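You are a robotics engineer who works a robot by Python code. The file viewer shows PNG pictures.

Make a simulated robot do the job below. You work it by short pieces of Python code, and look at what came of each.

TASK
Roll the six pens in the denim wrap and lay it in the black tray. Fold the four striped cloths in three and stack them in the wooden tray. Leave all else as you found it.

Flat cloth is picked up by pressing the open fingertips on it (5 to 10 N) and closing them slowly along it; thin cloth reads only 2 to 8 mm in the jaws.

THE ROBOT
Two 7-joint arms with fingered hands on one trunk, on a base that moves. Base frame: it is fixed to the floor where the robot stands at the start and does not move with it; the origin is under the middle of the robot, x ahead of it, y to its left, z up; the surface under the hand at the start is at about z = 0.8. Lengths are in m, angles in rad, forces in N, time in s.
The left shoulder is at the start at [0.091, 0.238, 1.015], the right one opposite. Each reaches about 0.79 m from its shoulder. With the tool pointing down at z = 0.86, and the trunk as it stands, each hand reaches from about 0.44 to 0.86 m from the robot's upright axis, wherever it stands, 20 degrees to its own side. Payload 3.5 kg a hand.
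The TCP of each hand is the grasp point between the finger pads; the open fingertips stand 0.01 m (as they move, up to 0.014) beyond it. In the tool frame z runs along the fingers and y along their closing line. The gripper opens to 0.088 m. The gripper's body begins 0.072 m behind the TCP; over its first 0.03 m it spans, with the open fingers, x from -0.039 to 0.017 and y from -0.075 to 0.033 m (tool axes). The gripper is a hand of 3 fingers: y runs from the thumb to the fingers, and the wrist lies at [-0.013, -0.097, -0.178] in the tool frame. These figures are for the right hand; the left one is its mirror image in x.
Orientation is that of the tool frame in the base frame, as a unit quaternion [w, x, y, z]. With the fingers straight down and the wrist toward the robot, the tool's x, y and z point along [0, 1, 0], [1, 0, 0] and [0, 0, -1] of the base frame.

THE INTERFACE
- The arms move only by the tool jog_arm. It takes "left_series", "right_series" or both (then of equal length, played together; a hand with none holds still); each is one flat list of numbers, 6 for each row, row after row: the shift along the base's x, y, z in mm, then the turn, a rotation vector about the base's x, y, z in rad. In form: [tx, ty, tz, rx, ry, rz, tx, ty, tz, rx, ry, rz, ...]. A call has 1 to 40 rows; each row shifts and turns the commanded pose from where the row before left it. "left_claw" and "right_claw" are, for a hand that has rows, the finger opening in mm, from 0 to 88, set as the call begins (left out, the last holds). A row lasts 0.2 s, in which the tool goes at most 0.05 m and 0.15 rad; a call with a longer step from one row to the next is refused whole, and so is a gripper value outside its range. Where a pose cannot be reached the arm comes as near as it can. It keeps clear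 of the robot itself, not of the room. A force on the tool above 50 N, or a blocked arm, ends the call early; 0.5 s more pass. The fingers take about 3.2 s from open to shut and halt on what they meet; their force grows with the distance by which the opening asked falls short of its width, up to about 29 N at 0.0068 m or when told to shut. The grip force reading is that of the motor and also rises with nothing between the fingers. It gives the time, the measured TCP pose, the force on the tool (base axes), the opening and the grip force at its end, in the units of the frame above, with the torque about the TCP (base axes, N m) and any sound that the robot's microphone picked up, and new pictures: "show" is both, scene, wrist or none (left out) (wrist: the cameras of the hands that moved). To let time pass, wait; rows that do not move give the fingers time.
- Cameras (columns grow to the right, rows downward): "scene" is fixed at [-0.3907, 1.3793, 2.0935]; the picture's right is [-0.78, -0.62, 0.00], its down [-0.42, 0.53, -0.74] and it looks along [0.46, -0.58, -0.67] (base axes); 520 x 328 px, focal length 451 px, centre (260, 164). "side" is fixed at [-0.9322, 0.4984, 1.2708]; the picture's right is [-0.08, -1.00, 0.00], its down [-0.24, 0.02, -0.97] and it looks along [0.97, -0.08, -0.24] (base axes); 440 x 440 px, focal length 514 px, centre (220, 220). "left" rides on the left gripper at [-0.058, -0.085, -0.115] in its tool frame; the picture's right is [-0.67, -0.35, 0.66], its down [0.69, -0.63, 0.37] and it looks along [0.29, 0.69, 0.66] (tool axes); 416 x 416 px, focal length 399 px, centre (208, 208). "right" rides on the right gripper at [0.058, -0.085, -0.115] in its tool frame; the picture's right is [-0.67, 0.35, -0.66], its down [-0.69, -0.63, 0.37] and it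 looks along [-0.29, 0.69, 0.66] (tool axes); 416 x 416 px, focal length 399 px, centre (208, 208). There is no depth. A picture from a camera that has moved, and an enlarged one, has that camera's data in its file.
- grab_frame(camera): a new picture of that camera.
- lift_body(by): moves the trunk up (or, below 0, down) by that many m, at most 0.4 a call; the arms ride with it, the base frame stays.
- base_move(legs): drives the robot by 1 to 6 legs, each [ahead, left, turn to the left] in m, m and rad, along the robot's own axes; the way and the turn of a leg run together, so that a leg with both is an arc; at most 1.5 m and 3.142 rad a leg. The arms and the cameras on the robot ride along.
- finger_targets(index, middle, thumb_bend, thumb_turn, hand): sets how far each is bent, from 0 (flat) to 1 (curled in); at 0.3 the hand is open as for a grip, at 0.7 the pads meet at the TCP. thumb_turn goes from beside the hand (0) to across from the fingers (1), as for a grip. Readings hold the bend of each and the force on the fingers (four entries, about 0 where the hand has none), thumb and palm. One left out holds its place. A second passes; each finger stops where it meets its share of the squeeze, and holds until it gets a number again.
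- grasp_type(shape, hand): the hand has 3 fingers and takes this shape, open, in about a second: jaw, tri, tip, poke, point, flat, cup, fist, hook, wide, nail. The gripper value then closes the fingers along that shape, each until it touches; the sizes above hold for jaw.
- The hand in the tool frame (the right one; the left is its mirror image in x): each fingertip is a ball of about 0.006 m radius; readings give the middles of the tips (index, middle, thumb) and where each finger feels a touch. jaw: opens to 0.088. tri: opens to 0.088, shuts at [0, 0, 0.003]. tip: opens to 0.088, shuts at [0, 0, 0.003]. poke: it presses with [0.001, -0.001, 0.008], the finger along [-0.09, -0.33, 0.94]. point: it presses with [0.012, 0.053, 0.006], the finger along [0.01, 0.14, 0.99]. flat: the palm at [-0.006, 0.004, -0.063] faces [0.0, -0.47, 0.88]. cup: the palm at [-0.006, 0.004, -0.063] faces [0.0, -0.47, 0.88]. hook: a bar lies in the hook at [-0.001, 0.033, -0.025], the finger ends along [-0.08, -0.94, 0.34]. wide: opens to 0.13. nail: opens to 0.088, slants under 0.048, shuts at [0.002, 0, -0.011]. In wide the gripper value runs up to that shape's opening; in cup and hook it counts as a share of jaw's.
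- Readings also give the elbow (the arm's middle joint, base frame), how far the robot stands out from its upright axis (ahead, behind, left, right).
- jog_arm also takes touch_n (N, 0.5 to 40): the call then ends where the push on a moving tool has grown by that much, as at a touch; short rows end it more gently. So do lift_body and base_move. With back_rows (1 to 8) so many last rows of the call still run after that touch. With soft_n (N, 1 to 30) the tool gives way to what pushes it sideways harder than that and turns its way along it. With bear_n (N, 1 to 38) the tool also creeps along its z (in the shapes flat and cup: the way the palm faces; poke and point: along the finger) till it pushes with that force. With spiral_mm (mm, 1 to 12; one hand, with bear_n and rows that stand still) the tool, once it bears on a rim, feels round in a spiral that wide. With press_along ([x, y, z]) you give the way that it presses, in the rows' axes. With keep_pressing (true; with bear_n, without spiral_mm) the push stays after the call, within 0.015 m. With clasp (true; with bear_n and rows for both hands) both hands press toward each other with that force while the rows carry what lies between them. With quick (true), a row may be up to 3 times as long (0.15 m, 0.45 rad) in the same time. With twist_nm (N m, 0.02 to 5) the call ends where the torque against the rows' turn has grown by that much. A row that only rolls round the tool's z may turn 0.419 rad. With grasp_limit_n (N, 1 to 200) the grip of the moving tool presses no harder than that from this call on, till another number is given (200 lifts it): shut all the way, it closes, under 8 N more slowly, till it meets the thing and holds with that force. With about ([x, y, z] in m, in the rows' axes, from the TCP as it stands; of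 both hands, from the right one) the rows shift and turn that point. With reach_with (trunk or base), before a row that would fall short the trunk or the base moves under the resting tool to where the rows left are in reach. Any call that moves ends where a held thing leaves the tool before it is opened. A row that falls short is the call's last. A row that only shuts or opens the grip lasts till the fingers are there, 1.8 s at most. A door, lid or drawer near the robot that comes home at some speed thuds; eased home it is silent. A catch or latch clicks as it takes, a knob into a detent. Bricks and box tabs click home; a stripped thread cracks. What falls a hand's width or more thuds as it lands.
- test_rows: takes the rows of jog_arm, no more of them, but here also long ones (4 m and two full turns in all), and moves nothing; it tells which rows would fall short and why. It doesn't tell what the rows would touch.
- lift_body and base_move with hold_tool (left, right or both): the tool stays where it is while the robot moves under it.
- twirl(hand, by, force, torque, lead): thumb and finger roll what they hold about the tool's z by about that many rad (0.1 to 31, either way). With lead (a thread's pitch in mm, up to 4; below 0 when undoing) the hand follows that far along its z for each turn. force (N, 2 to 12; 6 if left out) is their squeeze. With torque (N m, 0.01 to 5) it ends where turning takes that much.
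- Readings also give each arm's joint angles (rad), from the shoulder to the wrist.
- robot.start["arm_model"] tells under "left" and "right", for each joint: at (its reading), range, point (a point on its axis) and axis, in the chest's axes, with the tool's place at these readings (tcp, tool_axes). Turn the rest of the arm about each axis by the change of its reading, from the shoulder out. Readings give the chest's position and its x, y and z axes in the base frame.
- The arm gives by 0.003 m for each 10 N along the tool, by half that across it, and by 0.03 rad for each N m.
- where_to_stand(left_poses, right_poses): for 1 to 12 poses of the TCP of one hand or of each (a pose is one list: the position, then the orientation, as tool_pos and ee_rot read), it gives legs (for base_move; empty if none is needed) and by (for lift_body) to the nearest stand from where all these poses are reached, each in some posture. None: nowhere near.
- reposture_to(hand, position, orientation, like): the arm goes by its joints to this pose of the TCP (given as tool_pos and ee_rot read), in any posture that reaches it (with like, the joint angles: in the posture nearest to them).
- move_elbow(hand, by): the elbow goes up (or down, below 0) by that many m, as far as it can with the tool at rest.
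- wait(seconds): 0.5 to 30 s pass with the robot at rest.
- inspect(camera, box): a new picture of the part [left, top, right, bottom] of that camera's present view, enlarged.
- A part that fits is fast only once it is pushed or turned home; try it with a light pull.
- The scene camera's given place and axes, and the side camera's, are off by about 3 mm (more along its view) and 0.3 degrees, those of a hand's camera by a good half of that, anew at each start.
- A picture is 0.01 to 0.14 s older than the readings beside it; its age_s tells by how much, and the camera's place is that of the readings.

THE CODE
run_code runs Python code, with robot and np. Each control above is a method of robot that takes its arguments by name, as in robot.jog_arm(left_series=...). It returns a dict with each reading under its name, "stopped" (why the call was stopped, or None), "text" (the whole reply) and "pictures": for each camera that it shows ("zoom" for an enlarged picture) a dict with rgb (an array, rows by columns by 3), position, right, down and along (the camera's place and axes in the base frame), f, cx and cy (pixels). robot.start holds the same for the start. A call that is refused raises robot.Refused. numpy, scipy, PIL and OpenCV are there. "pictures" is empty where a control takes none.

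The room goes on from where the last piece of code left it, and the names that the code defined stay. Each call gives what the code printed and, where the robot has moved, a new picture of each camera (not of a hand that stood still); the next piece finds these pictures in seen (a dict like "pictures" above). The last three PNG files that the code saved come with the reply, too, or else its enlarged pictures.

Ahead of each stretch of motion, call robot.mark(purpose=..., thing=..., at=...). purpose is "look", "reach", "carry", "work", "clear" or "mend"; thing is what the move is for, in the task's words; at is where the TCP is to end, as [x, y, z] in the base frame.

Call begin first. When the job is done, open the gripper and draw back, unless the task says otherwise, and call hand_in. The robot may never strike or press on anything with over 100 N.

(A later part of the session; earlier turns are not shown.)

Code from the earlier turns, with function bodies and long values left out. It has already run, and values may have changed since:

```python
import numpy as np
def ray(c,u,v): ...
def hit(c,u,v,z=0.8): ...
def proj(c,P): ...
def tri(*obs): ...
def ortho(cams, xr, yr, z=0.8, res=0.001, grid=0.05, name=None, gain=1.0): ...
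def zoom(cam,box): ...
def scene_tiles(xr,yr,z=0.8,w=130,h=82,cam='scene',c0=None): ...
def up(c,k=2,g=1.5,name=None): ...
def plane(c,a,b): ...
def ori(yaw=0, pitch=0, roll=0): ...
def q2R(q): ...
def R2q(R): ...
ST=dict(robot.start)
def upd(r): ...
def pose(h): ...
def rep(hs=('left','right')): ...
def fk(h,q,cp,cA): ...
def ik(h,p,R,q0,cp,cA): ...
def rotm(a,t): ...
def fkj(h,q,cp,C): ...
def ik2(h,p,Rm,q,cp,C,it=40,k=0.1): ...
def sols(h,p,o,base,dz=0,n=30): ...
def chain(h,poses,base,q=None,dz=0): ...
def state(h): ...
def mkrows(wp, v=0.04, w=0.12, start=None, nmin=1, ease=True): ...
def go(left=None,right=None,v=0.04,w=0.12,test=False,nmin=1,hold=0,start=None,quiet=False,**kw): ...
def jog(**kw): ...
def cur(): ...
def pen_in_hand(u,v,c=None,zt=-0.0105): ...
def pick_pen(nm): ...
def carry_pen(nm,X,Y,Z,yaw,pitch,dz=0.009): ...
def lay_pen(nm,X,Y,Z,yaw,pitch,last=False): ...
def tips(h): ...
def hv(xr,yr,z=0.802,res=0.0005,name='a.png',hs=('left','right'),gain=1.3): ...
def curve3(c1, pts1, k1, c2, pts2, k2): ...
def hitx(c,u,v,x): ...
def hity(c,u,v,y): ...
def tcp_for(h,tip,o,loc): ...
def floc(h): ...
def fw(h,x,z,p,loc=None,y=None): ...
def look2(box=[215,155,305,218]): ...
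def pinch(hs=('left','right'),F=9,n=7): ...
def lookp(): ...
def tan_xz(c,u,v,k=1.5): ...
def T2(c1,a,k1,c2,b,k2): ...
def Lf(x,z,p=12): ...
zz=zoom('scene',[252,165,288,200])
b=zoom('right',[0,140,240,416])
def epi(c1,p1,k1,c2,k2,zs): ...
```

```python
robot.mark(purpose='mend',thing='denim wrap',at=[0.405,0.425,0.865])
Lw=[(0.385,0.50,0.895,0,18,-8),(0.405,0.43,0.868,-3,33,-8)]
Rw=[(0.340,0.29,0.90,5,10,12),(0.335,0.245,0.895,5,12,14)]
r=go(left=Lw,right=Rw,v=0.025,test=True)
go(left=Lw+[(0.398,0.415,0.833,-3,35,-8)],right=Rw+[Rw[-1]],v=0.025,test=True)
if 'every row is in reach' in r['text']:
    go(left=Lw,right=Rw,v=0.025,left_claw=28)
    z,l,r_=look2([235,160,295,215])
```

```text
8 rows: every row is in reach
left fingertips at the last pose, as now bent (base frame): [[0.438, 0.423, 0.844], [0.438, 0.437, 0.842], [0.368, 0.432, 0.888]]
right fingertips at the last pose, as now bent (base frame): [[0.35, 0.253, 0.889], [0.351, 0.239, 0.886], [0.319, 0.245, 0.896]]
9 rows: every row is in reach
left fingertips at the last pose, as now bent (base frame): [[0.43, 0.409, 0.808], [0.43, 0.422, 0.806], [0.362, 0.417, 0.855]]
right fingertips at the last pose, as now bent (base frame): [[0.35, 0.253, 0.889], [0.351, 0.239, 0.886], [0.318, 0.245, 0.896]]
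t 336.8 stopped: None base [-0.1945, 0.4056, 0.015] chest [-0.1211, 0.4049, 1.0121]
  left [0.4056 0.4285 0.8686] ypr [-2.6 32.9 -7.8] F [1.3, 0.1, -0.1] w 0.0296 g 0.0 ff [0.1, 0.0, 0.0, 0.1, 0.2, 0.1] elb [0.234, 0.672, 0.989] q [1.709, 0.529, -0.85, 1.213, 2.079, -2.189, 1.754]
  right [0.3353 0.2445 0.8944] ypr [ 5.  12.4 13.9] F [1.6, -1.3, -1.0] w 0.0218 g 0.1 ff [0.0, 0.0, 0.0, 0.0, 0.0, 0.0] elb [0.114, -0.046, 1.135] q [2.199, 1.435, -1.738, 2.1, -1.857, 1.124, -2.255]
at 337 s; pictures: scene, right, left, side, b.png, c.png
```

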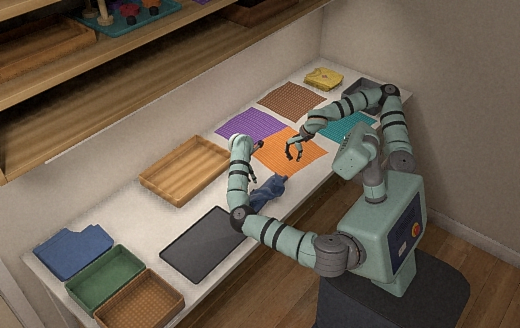

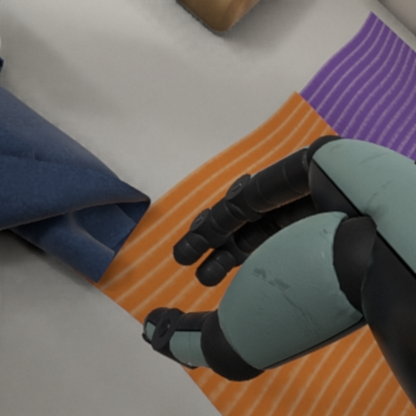

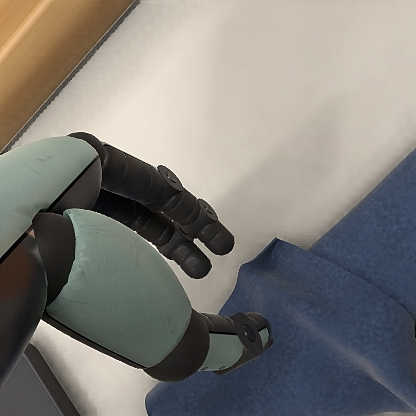

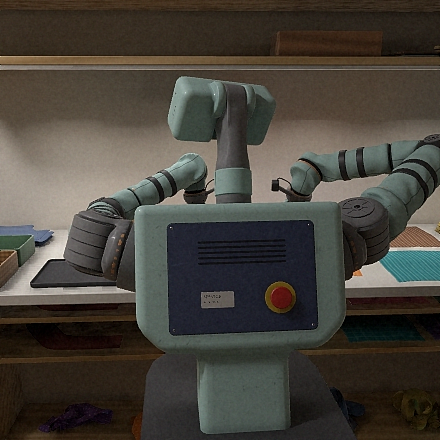

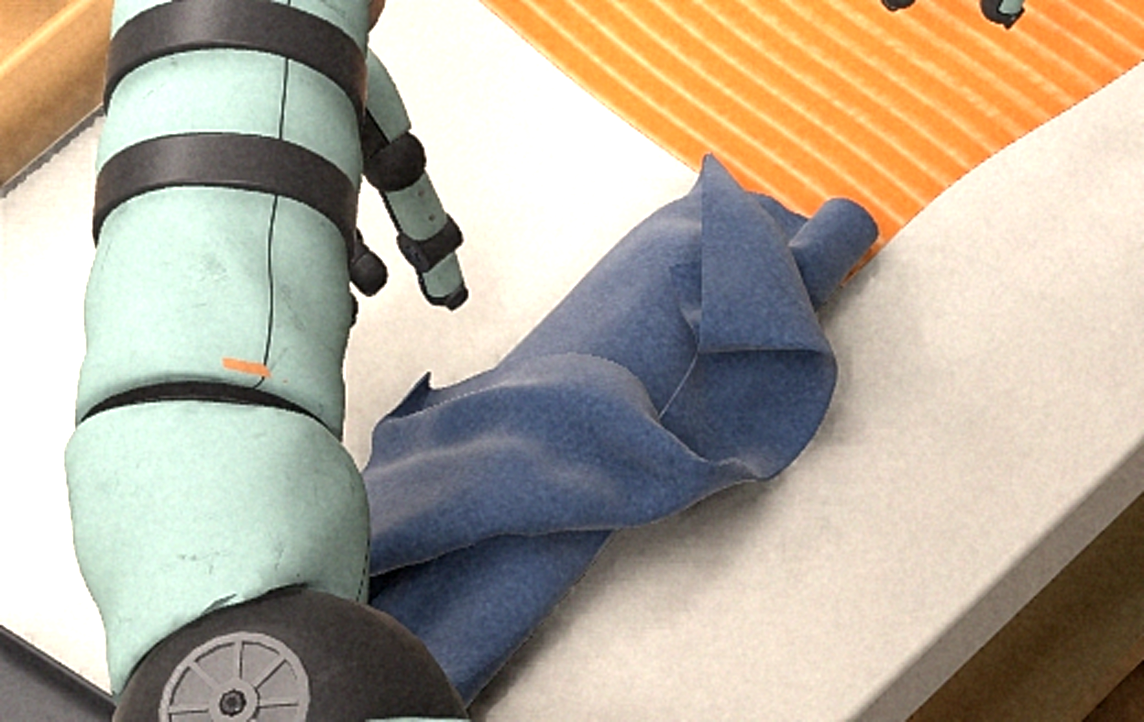

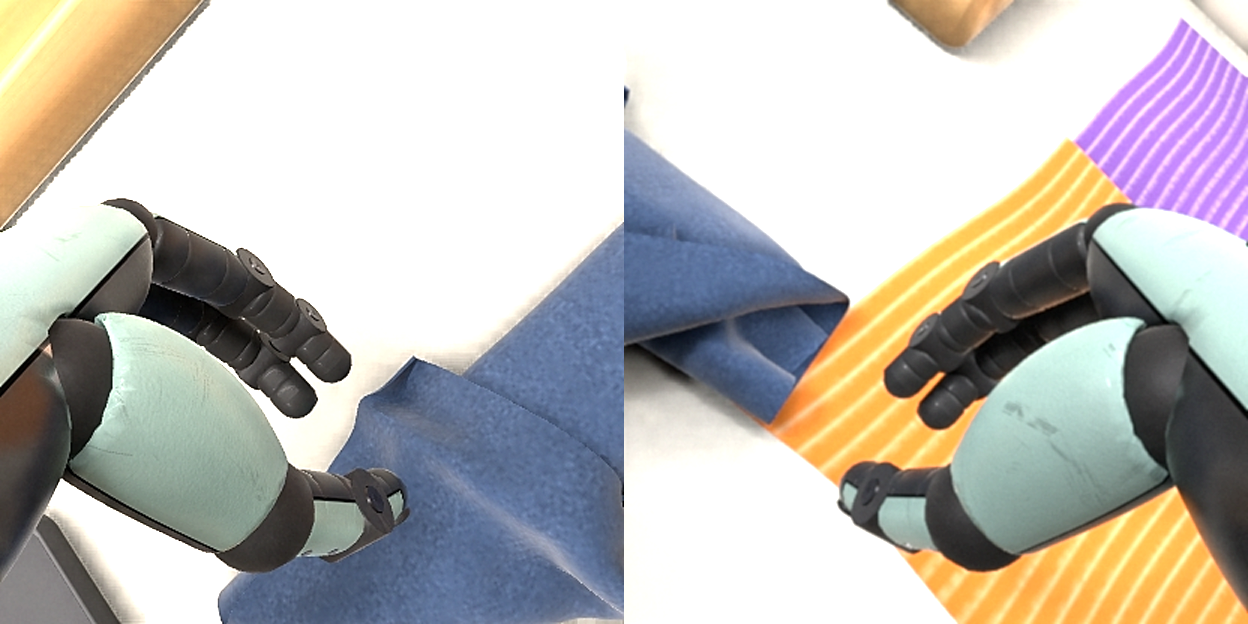

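```python
print('corner',T2(l,(414,357),1.5,z,(429,373),2.2),T2(l,(414,357),1.5,b,(360,127),2.4),T2(l,(414,357),1.5,r_,(625-624,88),1.5))
print('edge pt',T2(l,(361,401),1.5,z,(374,427),2.2),T2(l,(361,401),1.5,b,(255,40),2.4))
print('far edge a');epi(l,(462,375),1.5,b,2.4,(0.815,0.82,0.825,0.83,0.835))
print('far edge b');epi(l,(540,410),1.5,b,2.4,(0.82,0.825,0.83,0.835))
print('side edge');epi(l,(345,445),1.5,z,2.2,(0.815,0.82,0.825,0.83,0.835))
hv((0.30,0.48),(0.30,0.55),z=0.825,res=0.0003,hs=('left',),gain=1.8)
```

```text
corner (array([0.4098, 0.4098, 0.8126]), 0.0018) (array([0.4084, 0.4083, 0.8098]), 0.0009) (array([0.4086, 0.4091, 0.8088]), 0.0002)
edge pt (array([0.4106, 0.4348, 0.8084]), 0.0021) (array([0.4089, 0.4324, 0.8066]), 0.0016)
far edge a
    [0.3936 0.4006 0.815 ] [342. 194.]
    [0.3937 0.4002 0.82  ] [353. 182.]
    [0.3938 0.3999 0.825 ] [364. 171.]
    [0.3939 0.3996 0.83  ] [376. 159.]
    [0.394  0.3992 0.835 ] [387. 147.]
far edge b
    [0.3708 0.3895 0.82  ] [308. 320.]
    [0.3714 0.3894 0.825 ] [320. 307.]
    [0.3721 0.3894 0.83  ] [333. 293.]
    [0.3728 0.3893 0.835 ] [346. 278.]
side edge
    [0.4007 0.4464 0.815 ] [381. 450.]
    [0.4007 0.4449 0.82  ] [384. 436.]
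    [0.4006 0.4434 0.825 ] [387. 421.]
    [0.4005 0.442  0.83  ] [391. 407.]
    [0.4005 0.4405 0.835 ] [394. 393.]
at 337 s; pictures: a.png
```

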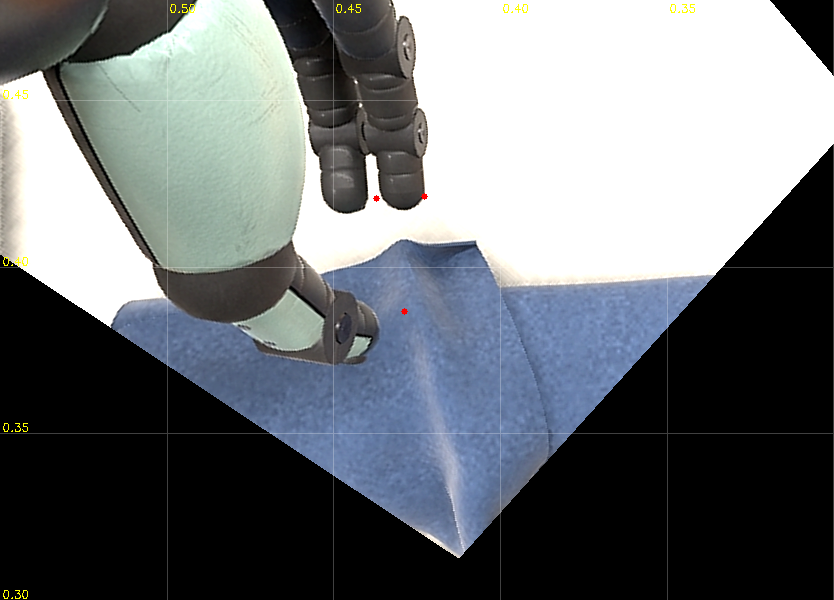

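```python
o=(-2,43,0); fl=np.array([0.0025,0.0222,0.0035])
def Lt(x,z,y=0.4175,o=o,fl=fl): return tcp_for('left',(x,y,z),o,fl)
Lw=[Lt(0.427,0.825,o=(-2,41,-2)),Lt(0.423,0.8075),Lt(0.407,0.8072)]
print(np.round(Lw,4))
r=go(left=Lw,v=0.008,test=True)
if 'every row is in reach' in r['text']:
    go(left=Lw,v=0.008,left_claw=32,hold=1)
    print(tips('left').round(4))
    z,l,r_=look2([245,170,290,210])
```

```text
[[ 0.4125  0.4156  0.8423 -2.     41.     -2.    ]
 [ 0.4091  0.4155  0.8252 -2.     43.      0.    ]
 [ 0.3931  0.4155  0.8249 -2.     43.      0.    ]]
9 rows: every row is in reach
left fingertips at the last pose, as now bent (base frame): [[0.405, 0.412, 0.809], [0.405, 0.427, 0.809], [0.376, 0.418, 0.837]]
t 339.0 stopped: None base [-0.1945, 0.4056, 0.015] chest [-0.1213, 0.4047, 1.0121]
  left [0.3931 0.4155 0.8254] ypr [-1.9 42.5 -0.1] F [3.3, -0.7, -0.3] w 0.0326 g 0.0 ff [0.0, 3.0, 0.0, 0.1, 0.0, 0.0] elb [0.234, 0.626, 0.982] q [1.733, 0.382, -0.935, 0.972, 2.164, -2.292, 1.689]
[[0.4071 0.4096 0.8093]
 [0.4074 0.4237 0.8085]
 [0.375  0.4159 0.8388]]
at 339 s; pictures: scene, left, side, b.png, c.png
```

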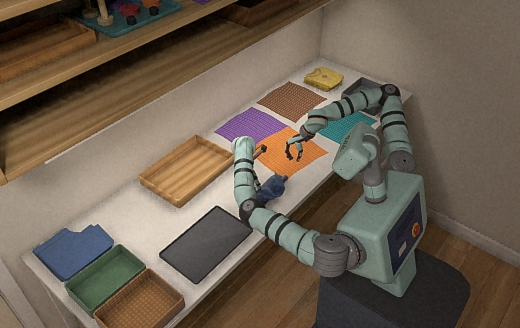

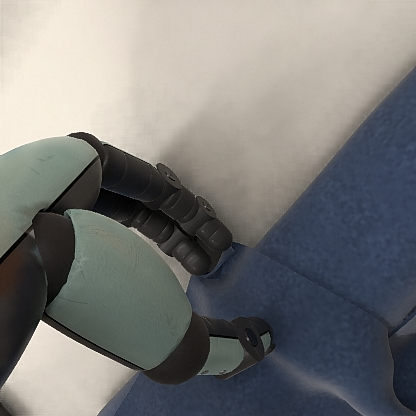

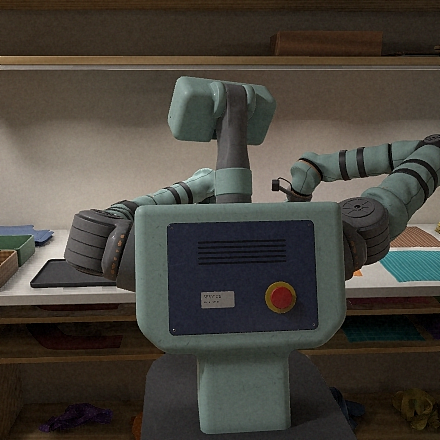

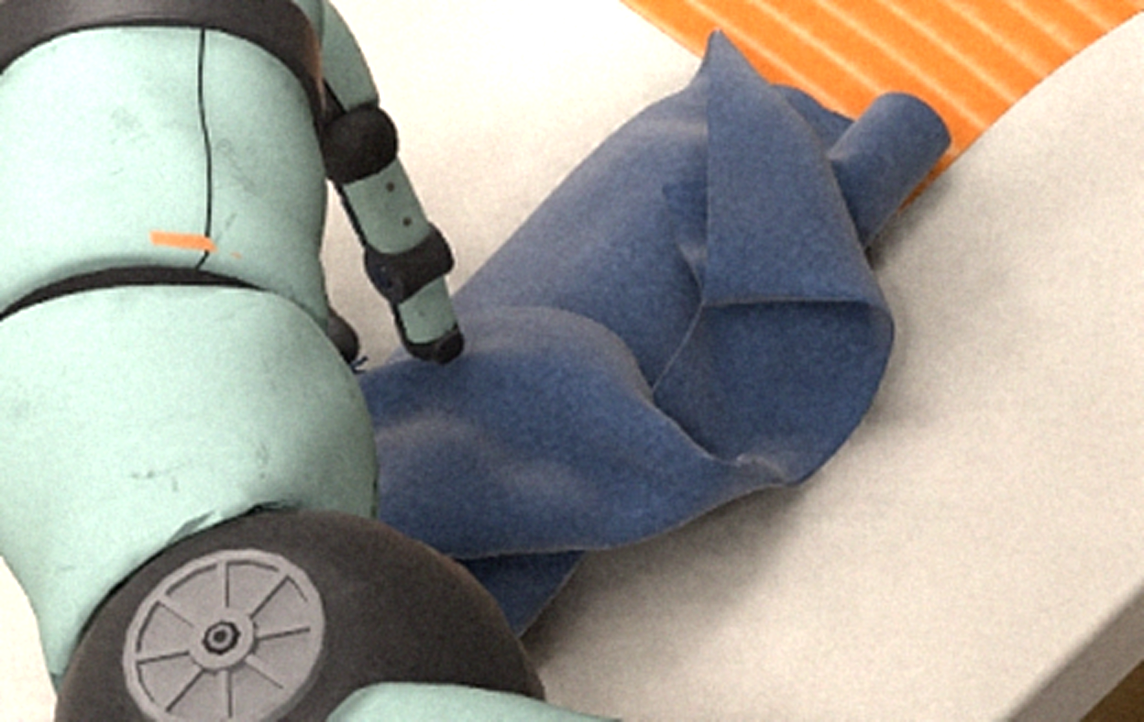

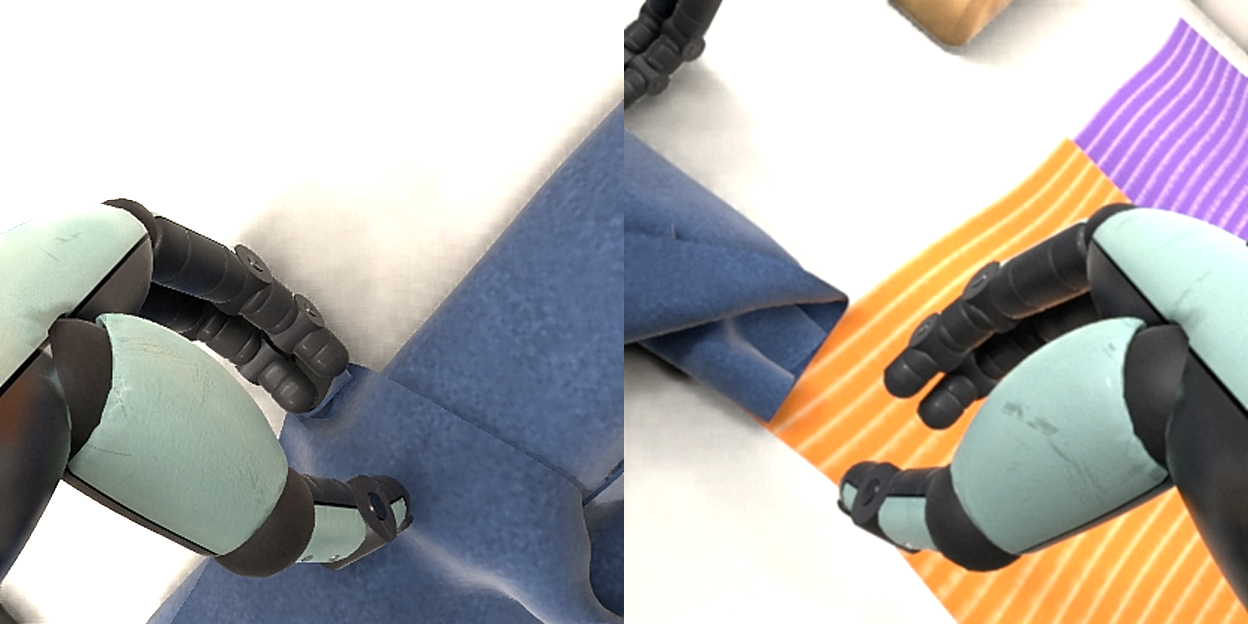

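```python
def two(h,f,t,y,yaw=0,roll=0):
    # f,t: (x,z) of finger and thumb ball centres -> waypoint and opening
    f=np.array(f);t=np.array(t);d=f-t;p=np.degrees(np.arctan2(-d[1],d[0]));m=(f+t)/2
    pr=np.radians(p);c=m+0.003*np.array([np.sin(pr),np.cos(pr)])
    return (round(c[0],4),y,round(c[1],4),yaw,round(p,1),roll),round((np.linalg.norm(d)-0.012)*1000,1)
w1,c1=two('left',(0.4075,0.8095),(0.374,0.831),0.4155,-2);print(w1,c1)
go(left=[w1],v=0.003,w=0.05,left_claw=c1,hold=1)
print(tips('left').round(4))
z,l,r_=look2([245,170,290,210])
```

```text
(np.float64(0.3924), 0.4155, np.float64(0.8228), -2, np.float64(32.7), 0) 27.8
t 341.4 stopped: None base [-0.1945, 0.4056, 0.015] chest [-0.121, 0.4047, 1.0121]
  left [0.3919 0.4173 0.8219] ypr [-2.2 33.3 -0.1] F [0.0, -1.3, -2.5] w 0.0185 g 0.6 ff [0.0, 0.0, 0.0, 0.0, 0.0, 0.0] elb [0.233, 0.654, 0.971] q [1.677, 0.461, -0.934, 1.216, 2.005, -2.194, 1.742]
[[0.4034 0.4123 0.811 ]
 [0.402  0.4252 0.8118]
 [0.3776 0.417  0.8279]]
at 342 s; pictures: scene, left, side, b.png, c.png
```

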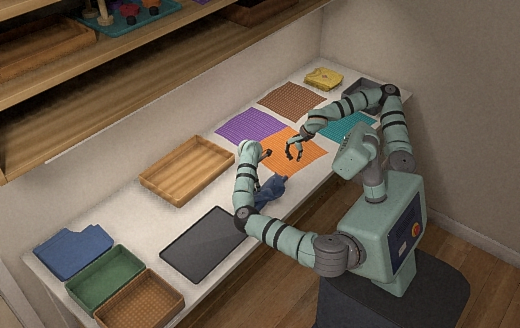

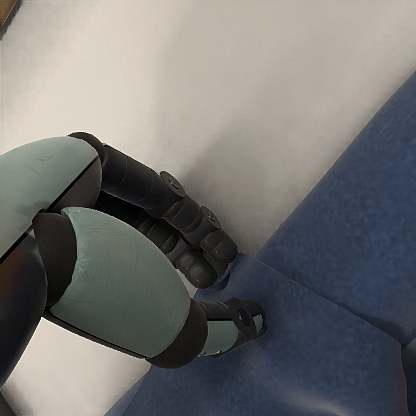

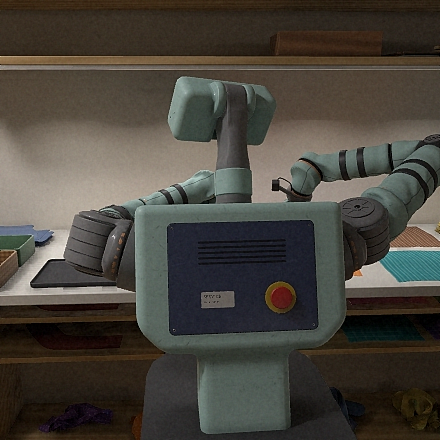

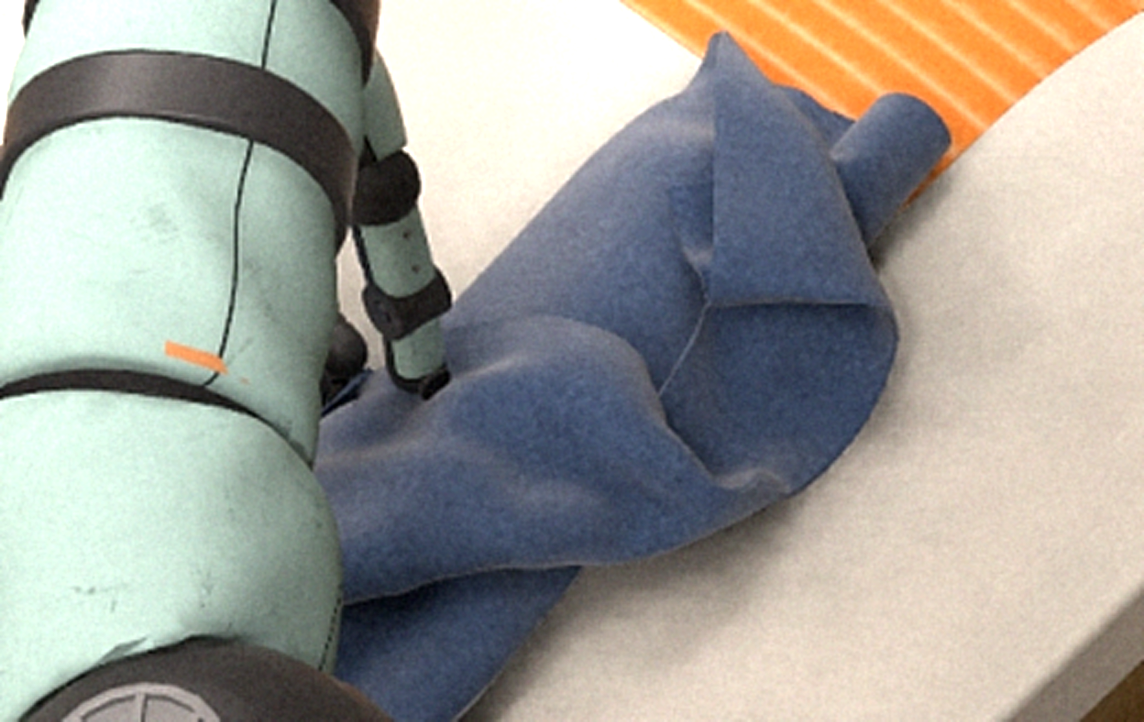

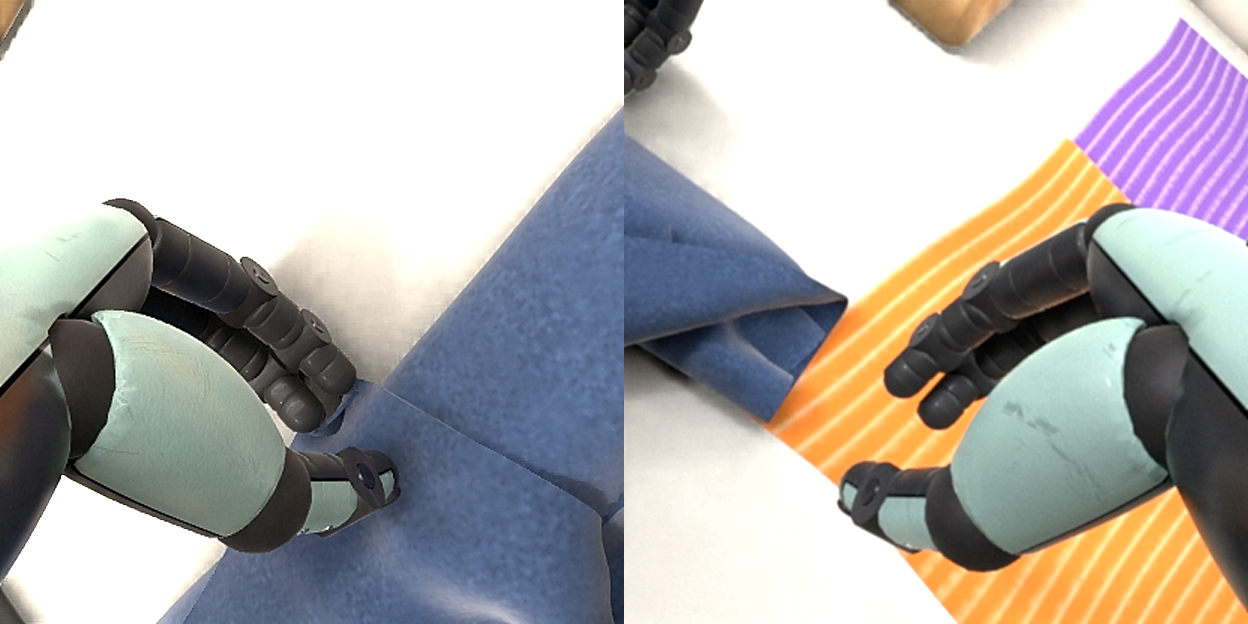

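```python
a=zoom('left',[170,220,290,340]);up(a,2.2,2.0,'c.png')
zz=zoom('scene',[252,184,270,200]);up(zz,2.0,2.0,'b.png')
```

```text
at 342 s; pictures: c.png, b.png
```

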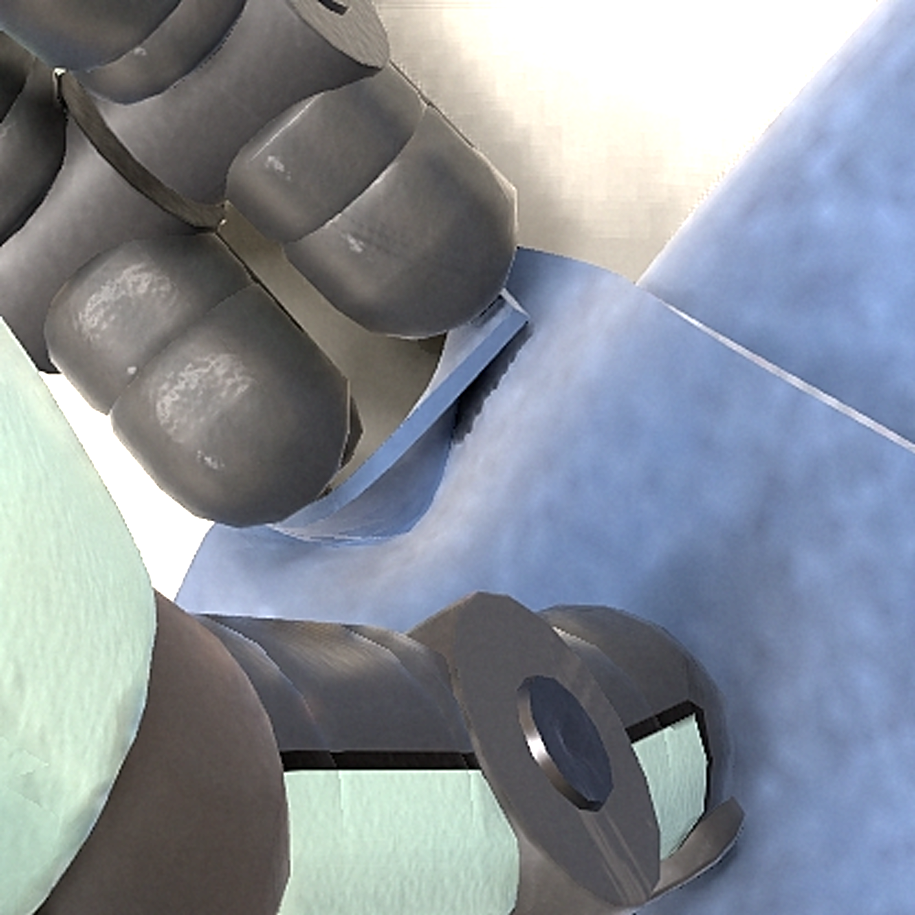

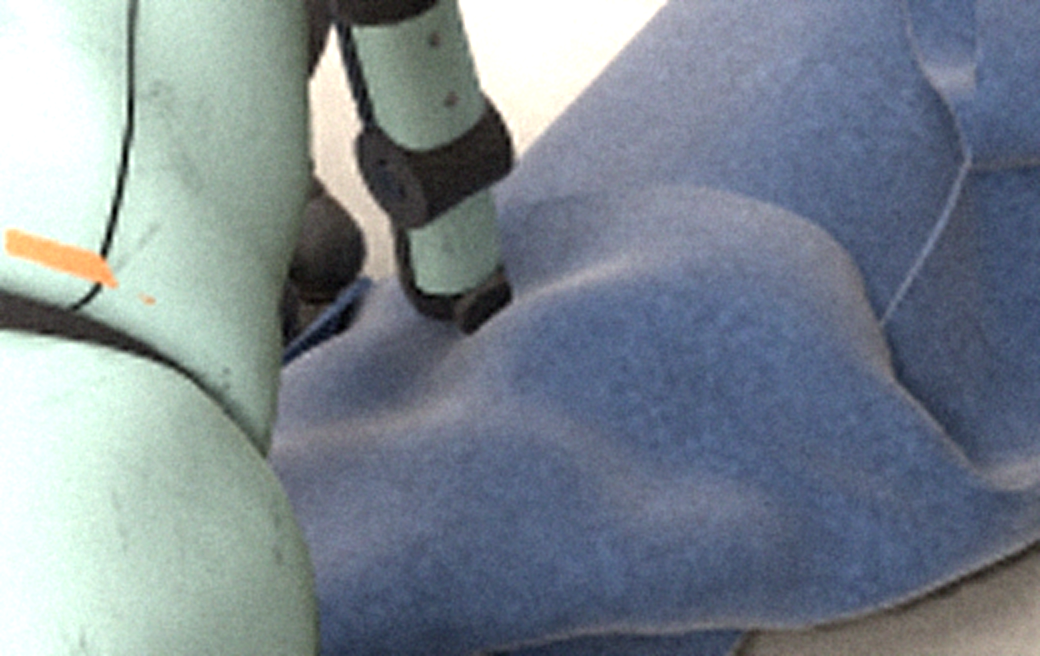

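```python
w1,c1=two('left',(0.4165,0.809),(0.391,0.8255),0.4165,-2);print(w1,c1)
go(left=[w1],v=0.004,w=0.05,hold=1)
print(tips('left').round(4))
a=zoom('left',[150,200,310,360]);up(a,2.2,2.0,'c.png')
zz=zoom('scene',[248,180,274,202]);up(zz,2.0,2.0,'b.png')
```

```text
(np.float64(0.4054), 0.4165, np.float64(0.8198), -2, np.float64(32.9), 0) 18.4
t 342.8 stopped: stopped in row 5 (left hand): the held thing left the tool; the commanded pose is now the measured one base [-0.1945, 0.4056, 0.015] chest [-0.1213, 0.4046, 1.0121]
  left [0.4047 0.4168 0.8201] ypr [-2.1 32.7  0.1] F [-1.6, -0.5, 0.9] w 0.0248 g 0.1 ff [0.4, 0.6, 0.1, 0.1, 0.1, 0.0] elb [0.233, 0.646, 0.971] q [1.684, 0.433, -0.92, 1.143, 1.962, -2.173, 1.681]
[[0.4191 0.4114 0.8069]
 [0.4196 0.4259 0.807 ]
 [0.3863 0.4173 0.8294]]
at 343 s; pictures: scene, left, side, c.png, b.png
```

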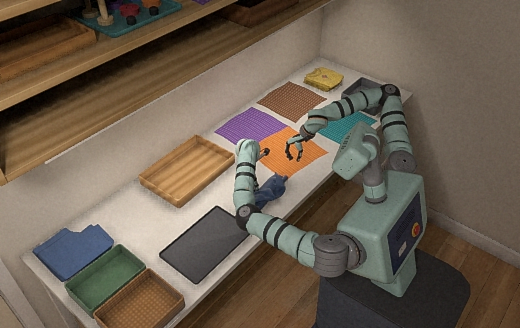

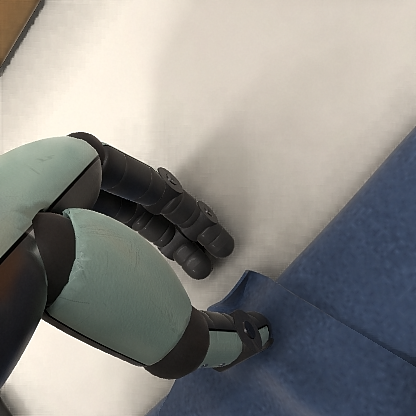

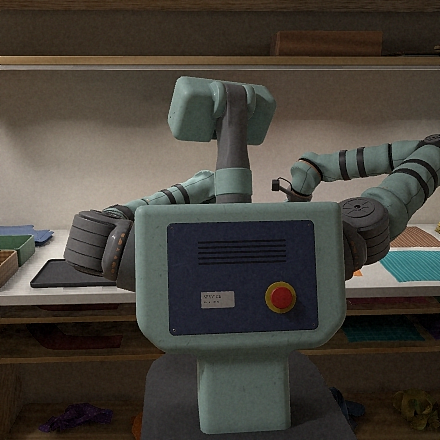

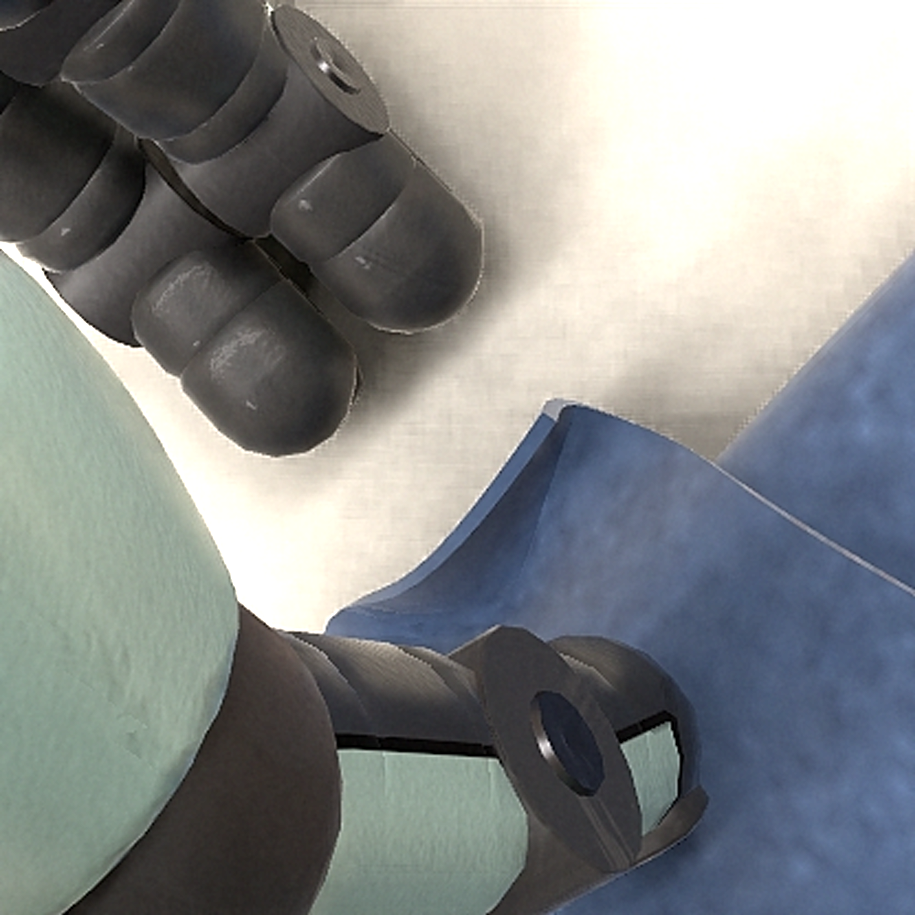

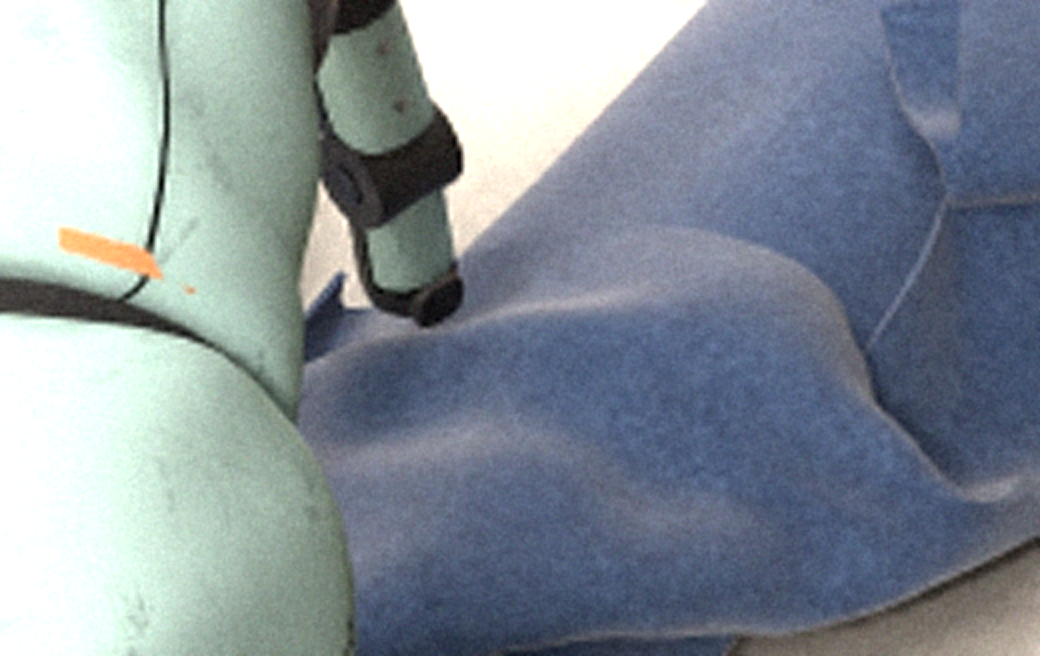

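```python
def thumbw(t,zf,d=0.05,y=0.4185,yaw=-2):
    dz=t[1]-zf; return two('left',(t[0]+np.sqrt(d*d-dz*dz),zf),t,y,yaw)[0]
go(left=[thumbw((0.385,0.8315),0.812)],v=0.004,w=0.06,nmin=3,left_claw=38)
go(left=[thumbw((0.384,0.8242),0.8105),thumbw((0.393,0.8198),0.8105),thumbw((0.399,0.813),0.810),thumbw((0.403,0.8085),0.809)],v=0.004,w=0.06,hold=1)
print(tips('left').round(4))
a=zoom('left',[130,170,330,370]);up(a,2.2,2.0,'c.png')
zz=zoom('scene',[244,176,280,206]);up(zz,2.0,2.0,'b.png')
```

```text
t 344.5 stopped: None base [-0.1945, 0.4056, 0.015] chest [-0.121, 0.4046, 1.0121]
  left [0.4095 0.4187 0.824 ] ypr [-2.1 22.9  0.1] F [-2.4, -1.3, -2.8] w 0.0385 g 0.0 ff [0.0, 0.0, 0.0, 0.0, 0.0, 0.1] elb [0.231, 0.667, 0.966] q [1.648, 0.494, -0.922, 1.335, 1.798, -2.096, 1.724]
t 346.8 stopped: None base [-0.1945, 0.4056, 0.015] chest [-0.1213, 0.4048, 1.0121]
  left [0.4277 0.4188 0.8122] ypr [-1.7 -0.5 -0.2] F [-1.1, -1.1, 0.5] w 0.0389 g 0.0 ff [0.0, 0.1, 0.0, 0.0, 0.0, 0.0] elb [0.22, 0.697, 0.935] q [1.525, 0.562, -0.962, 1.641, 1.292, -1.904, 1.801]
[[0.4524 0.4133 0.8077]
 [0.4532 0.4268 0.8096]
 [0.4018 0.4196 0.8089]]
at 348 s; pictures: scene, left, side, c.png, b.png
```

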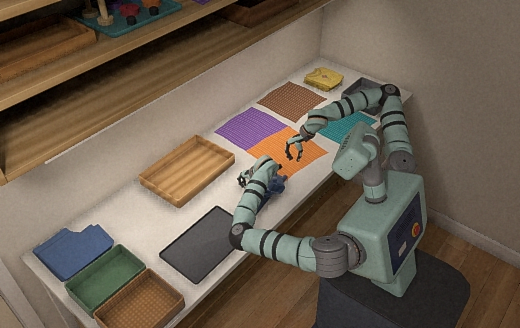

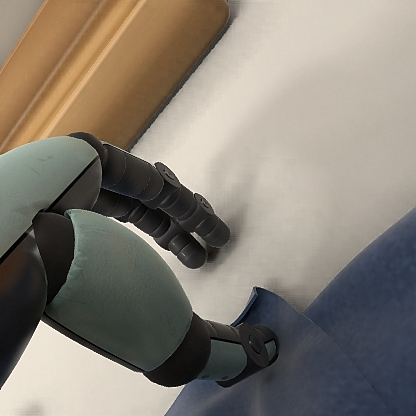

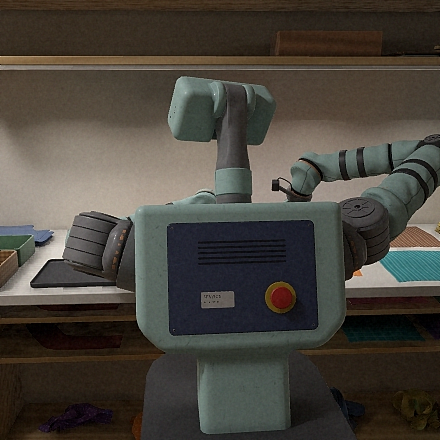

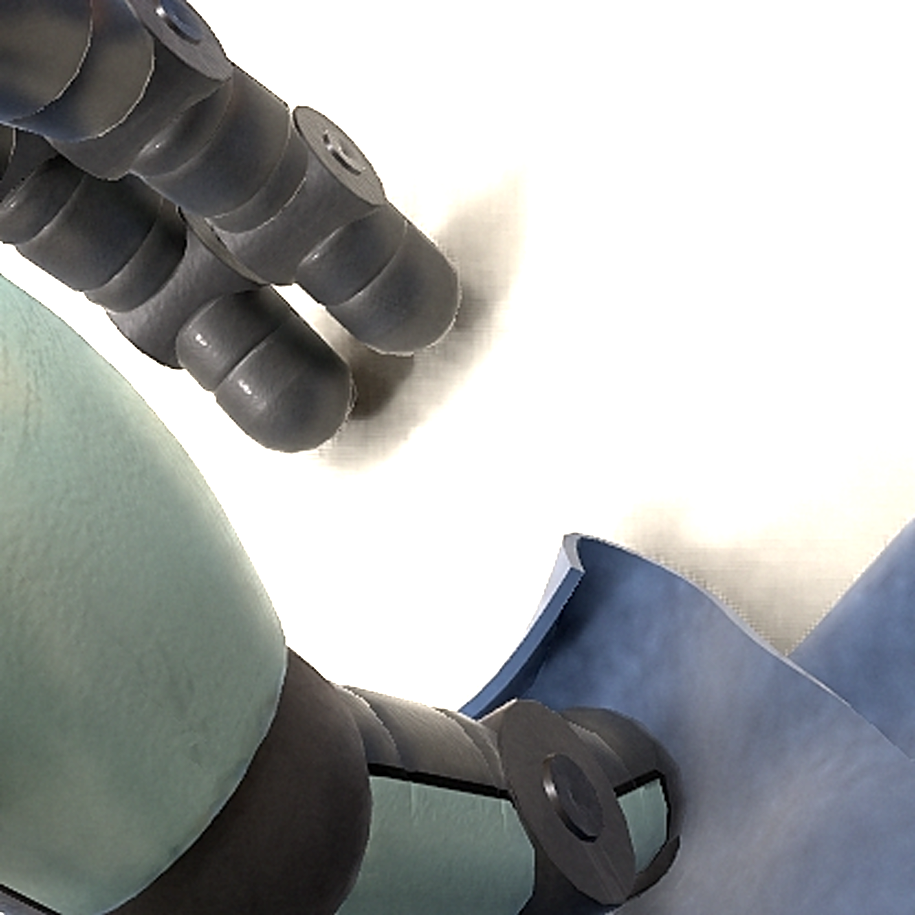

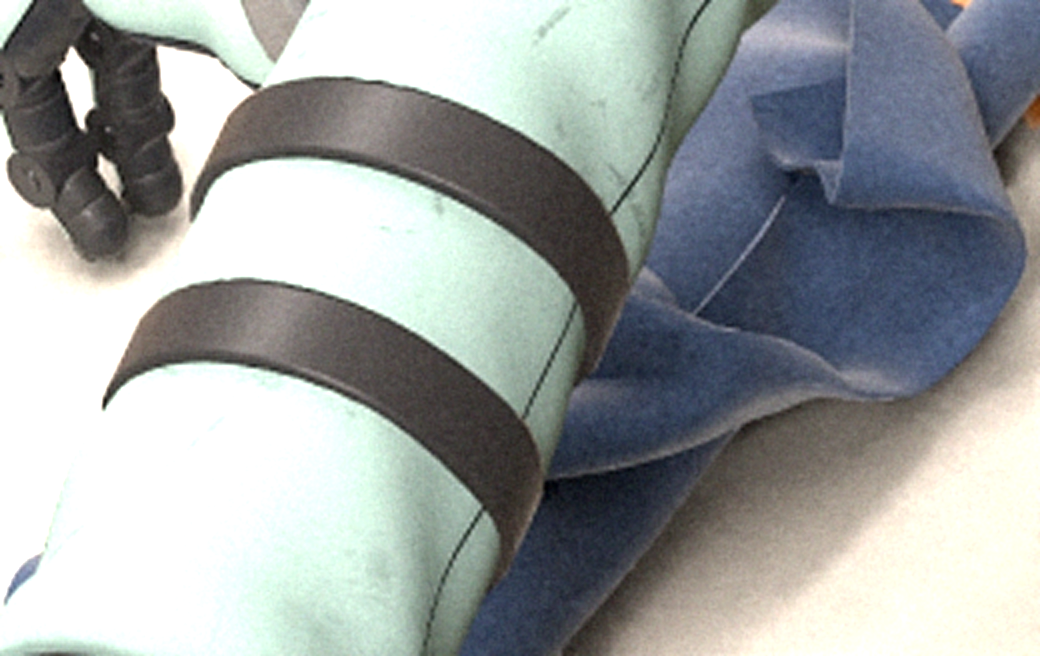

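```python
go(left=[(0.4115,0.418,0.8115,-2,-0.5,0)],v=0.002,nmin=8,left_claw=0,grasp_limit_n=13,hold=2)
print(tips('left').round(4),ST['left_fingertips'])
a=zoom('left',[130,170,330,370]);up(a,2.2,2.0,'c.png')
```

```text
t 354.8 stopped: None base [-0.1945, 0.4056, 0.015] chest [-0.1215, 0.4048, 1.0121]
  left [0.4114 0.4176 0.8118] ypr [-2.3 -0.5 -0.2] F [1.2, -0.4, 0.7] w 0.0 g 13.4 ff [0.1, 0.1, 0.0, 0.0, 0.0, 0.0] elb [0.219, 0.702, 0.933] q [1.515, 0.576, -0.97, 1.709, 1.314, -1.946, 1.855]
[[0.4116 0.4122 0.8088]
 [0.4125 0.4272 0.8093]
 [0.4062 0.4202 0.8083]] [[-0.0054, 0.0004, 0.003], [0.0096, 0.0007, 0.0025], [0.0024, -0.0053, 0.0034]]
at 355 s; pictures: scene, left, side, c.png
```

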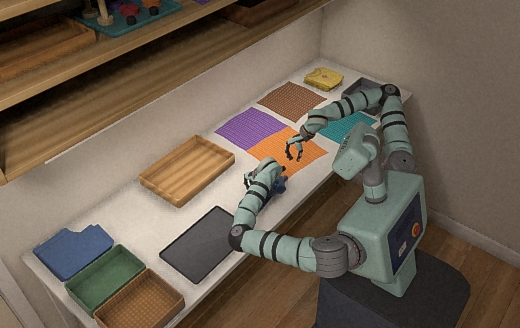

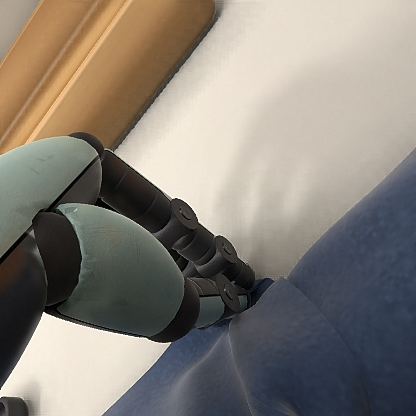

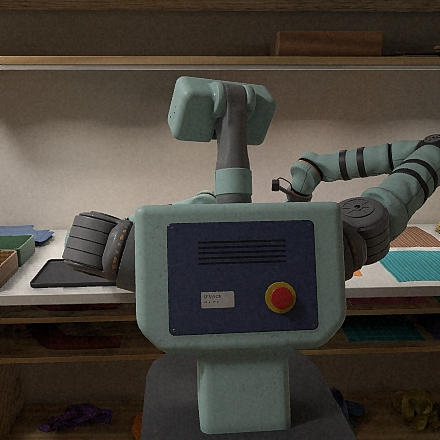

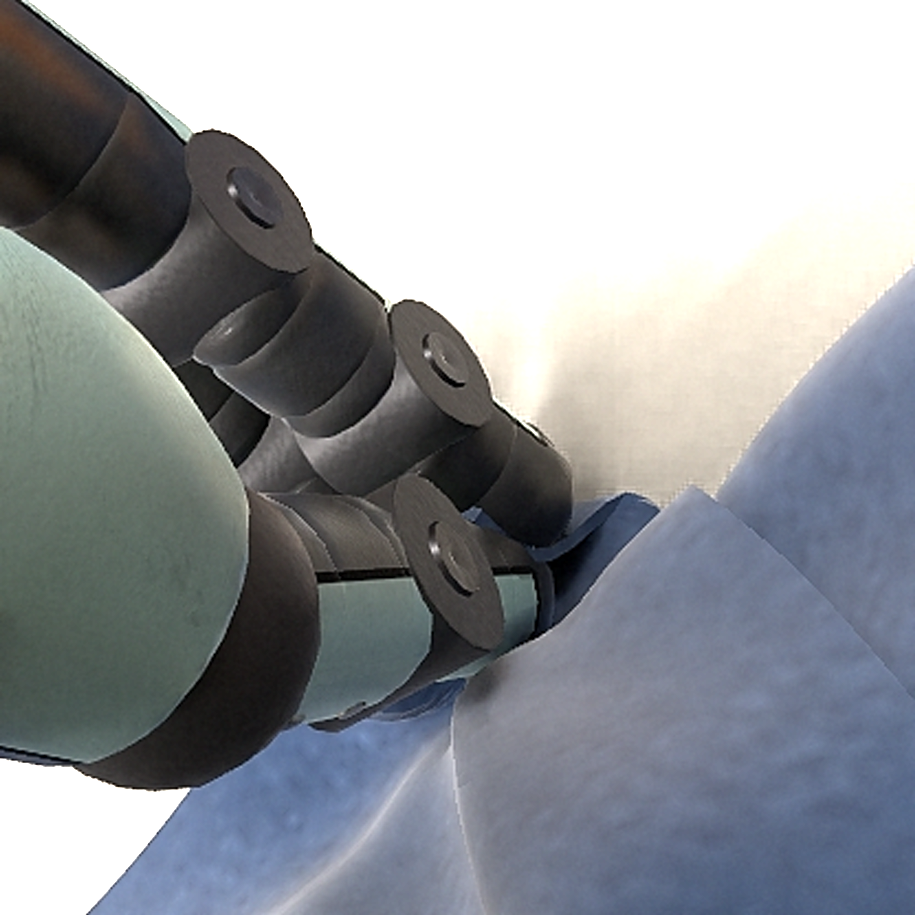

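```python
go(left=[(0.4115,0.420,0.838,-2,4,0)],v=0.008)
print(tips('left').round(4),ST['left_fingertips'])
a=zoom('left',[130,170,376,416]);up(a,2.2,2.0,'c.png')
zz=zoom('scene',[244,170,290,206]);up(zz,2.0,2.0,'b.png')
```

```text
t 359.5 stopped: None base [-0.1945, 0.4056, 0.015] chest [-0.1213, 0.4048, 1.0121]
  left [0.4113 0.4203 0.8373] ypr [-1.9  3.8 -0.1] F [0.0, -1.0, -1.1] w 0.0 g 13.2 ff [0.0, 0.0, 0.1, 0.0, 0.1, 0.0] elb [0.225, 0.698, 0.954] q [1.58, 0.581, -0.937, 1.66, 1.475, -2.016, 1.855]
[[0.4113 0.4149 0.8343]
 [0.4121 0.4299 0.8347]
 [0.4063 0.4212 0.8348]] [[-0.0054, 0.0004, 0.003], [0.0096, 0.0007, 0.0025], [0.0007, -0.0049, 0.0028]]
at 360 s; pictures: scene, left, side, c.png, b.png
```

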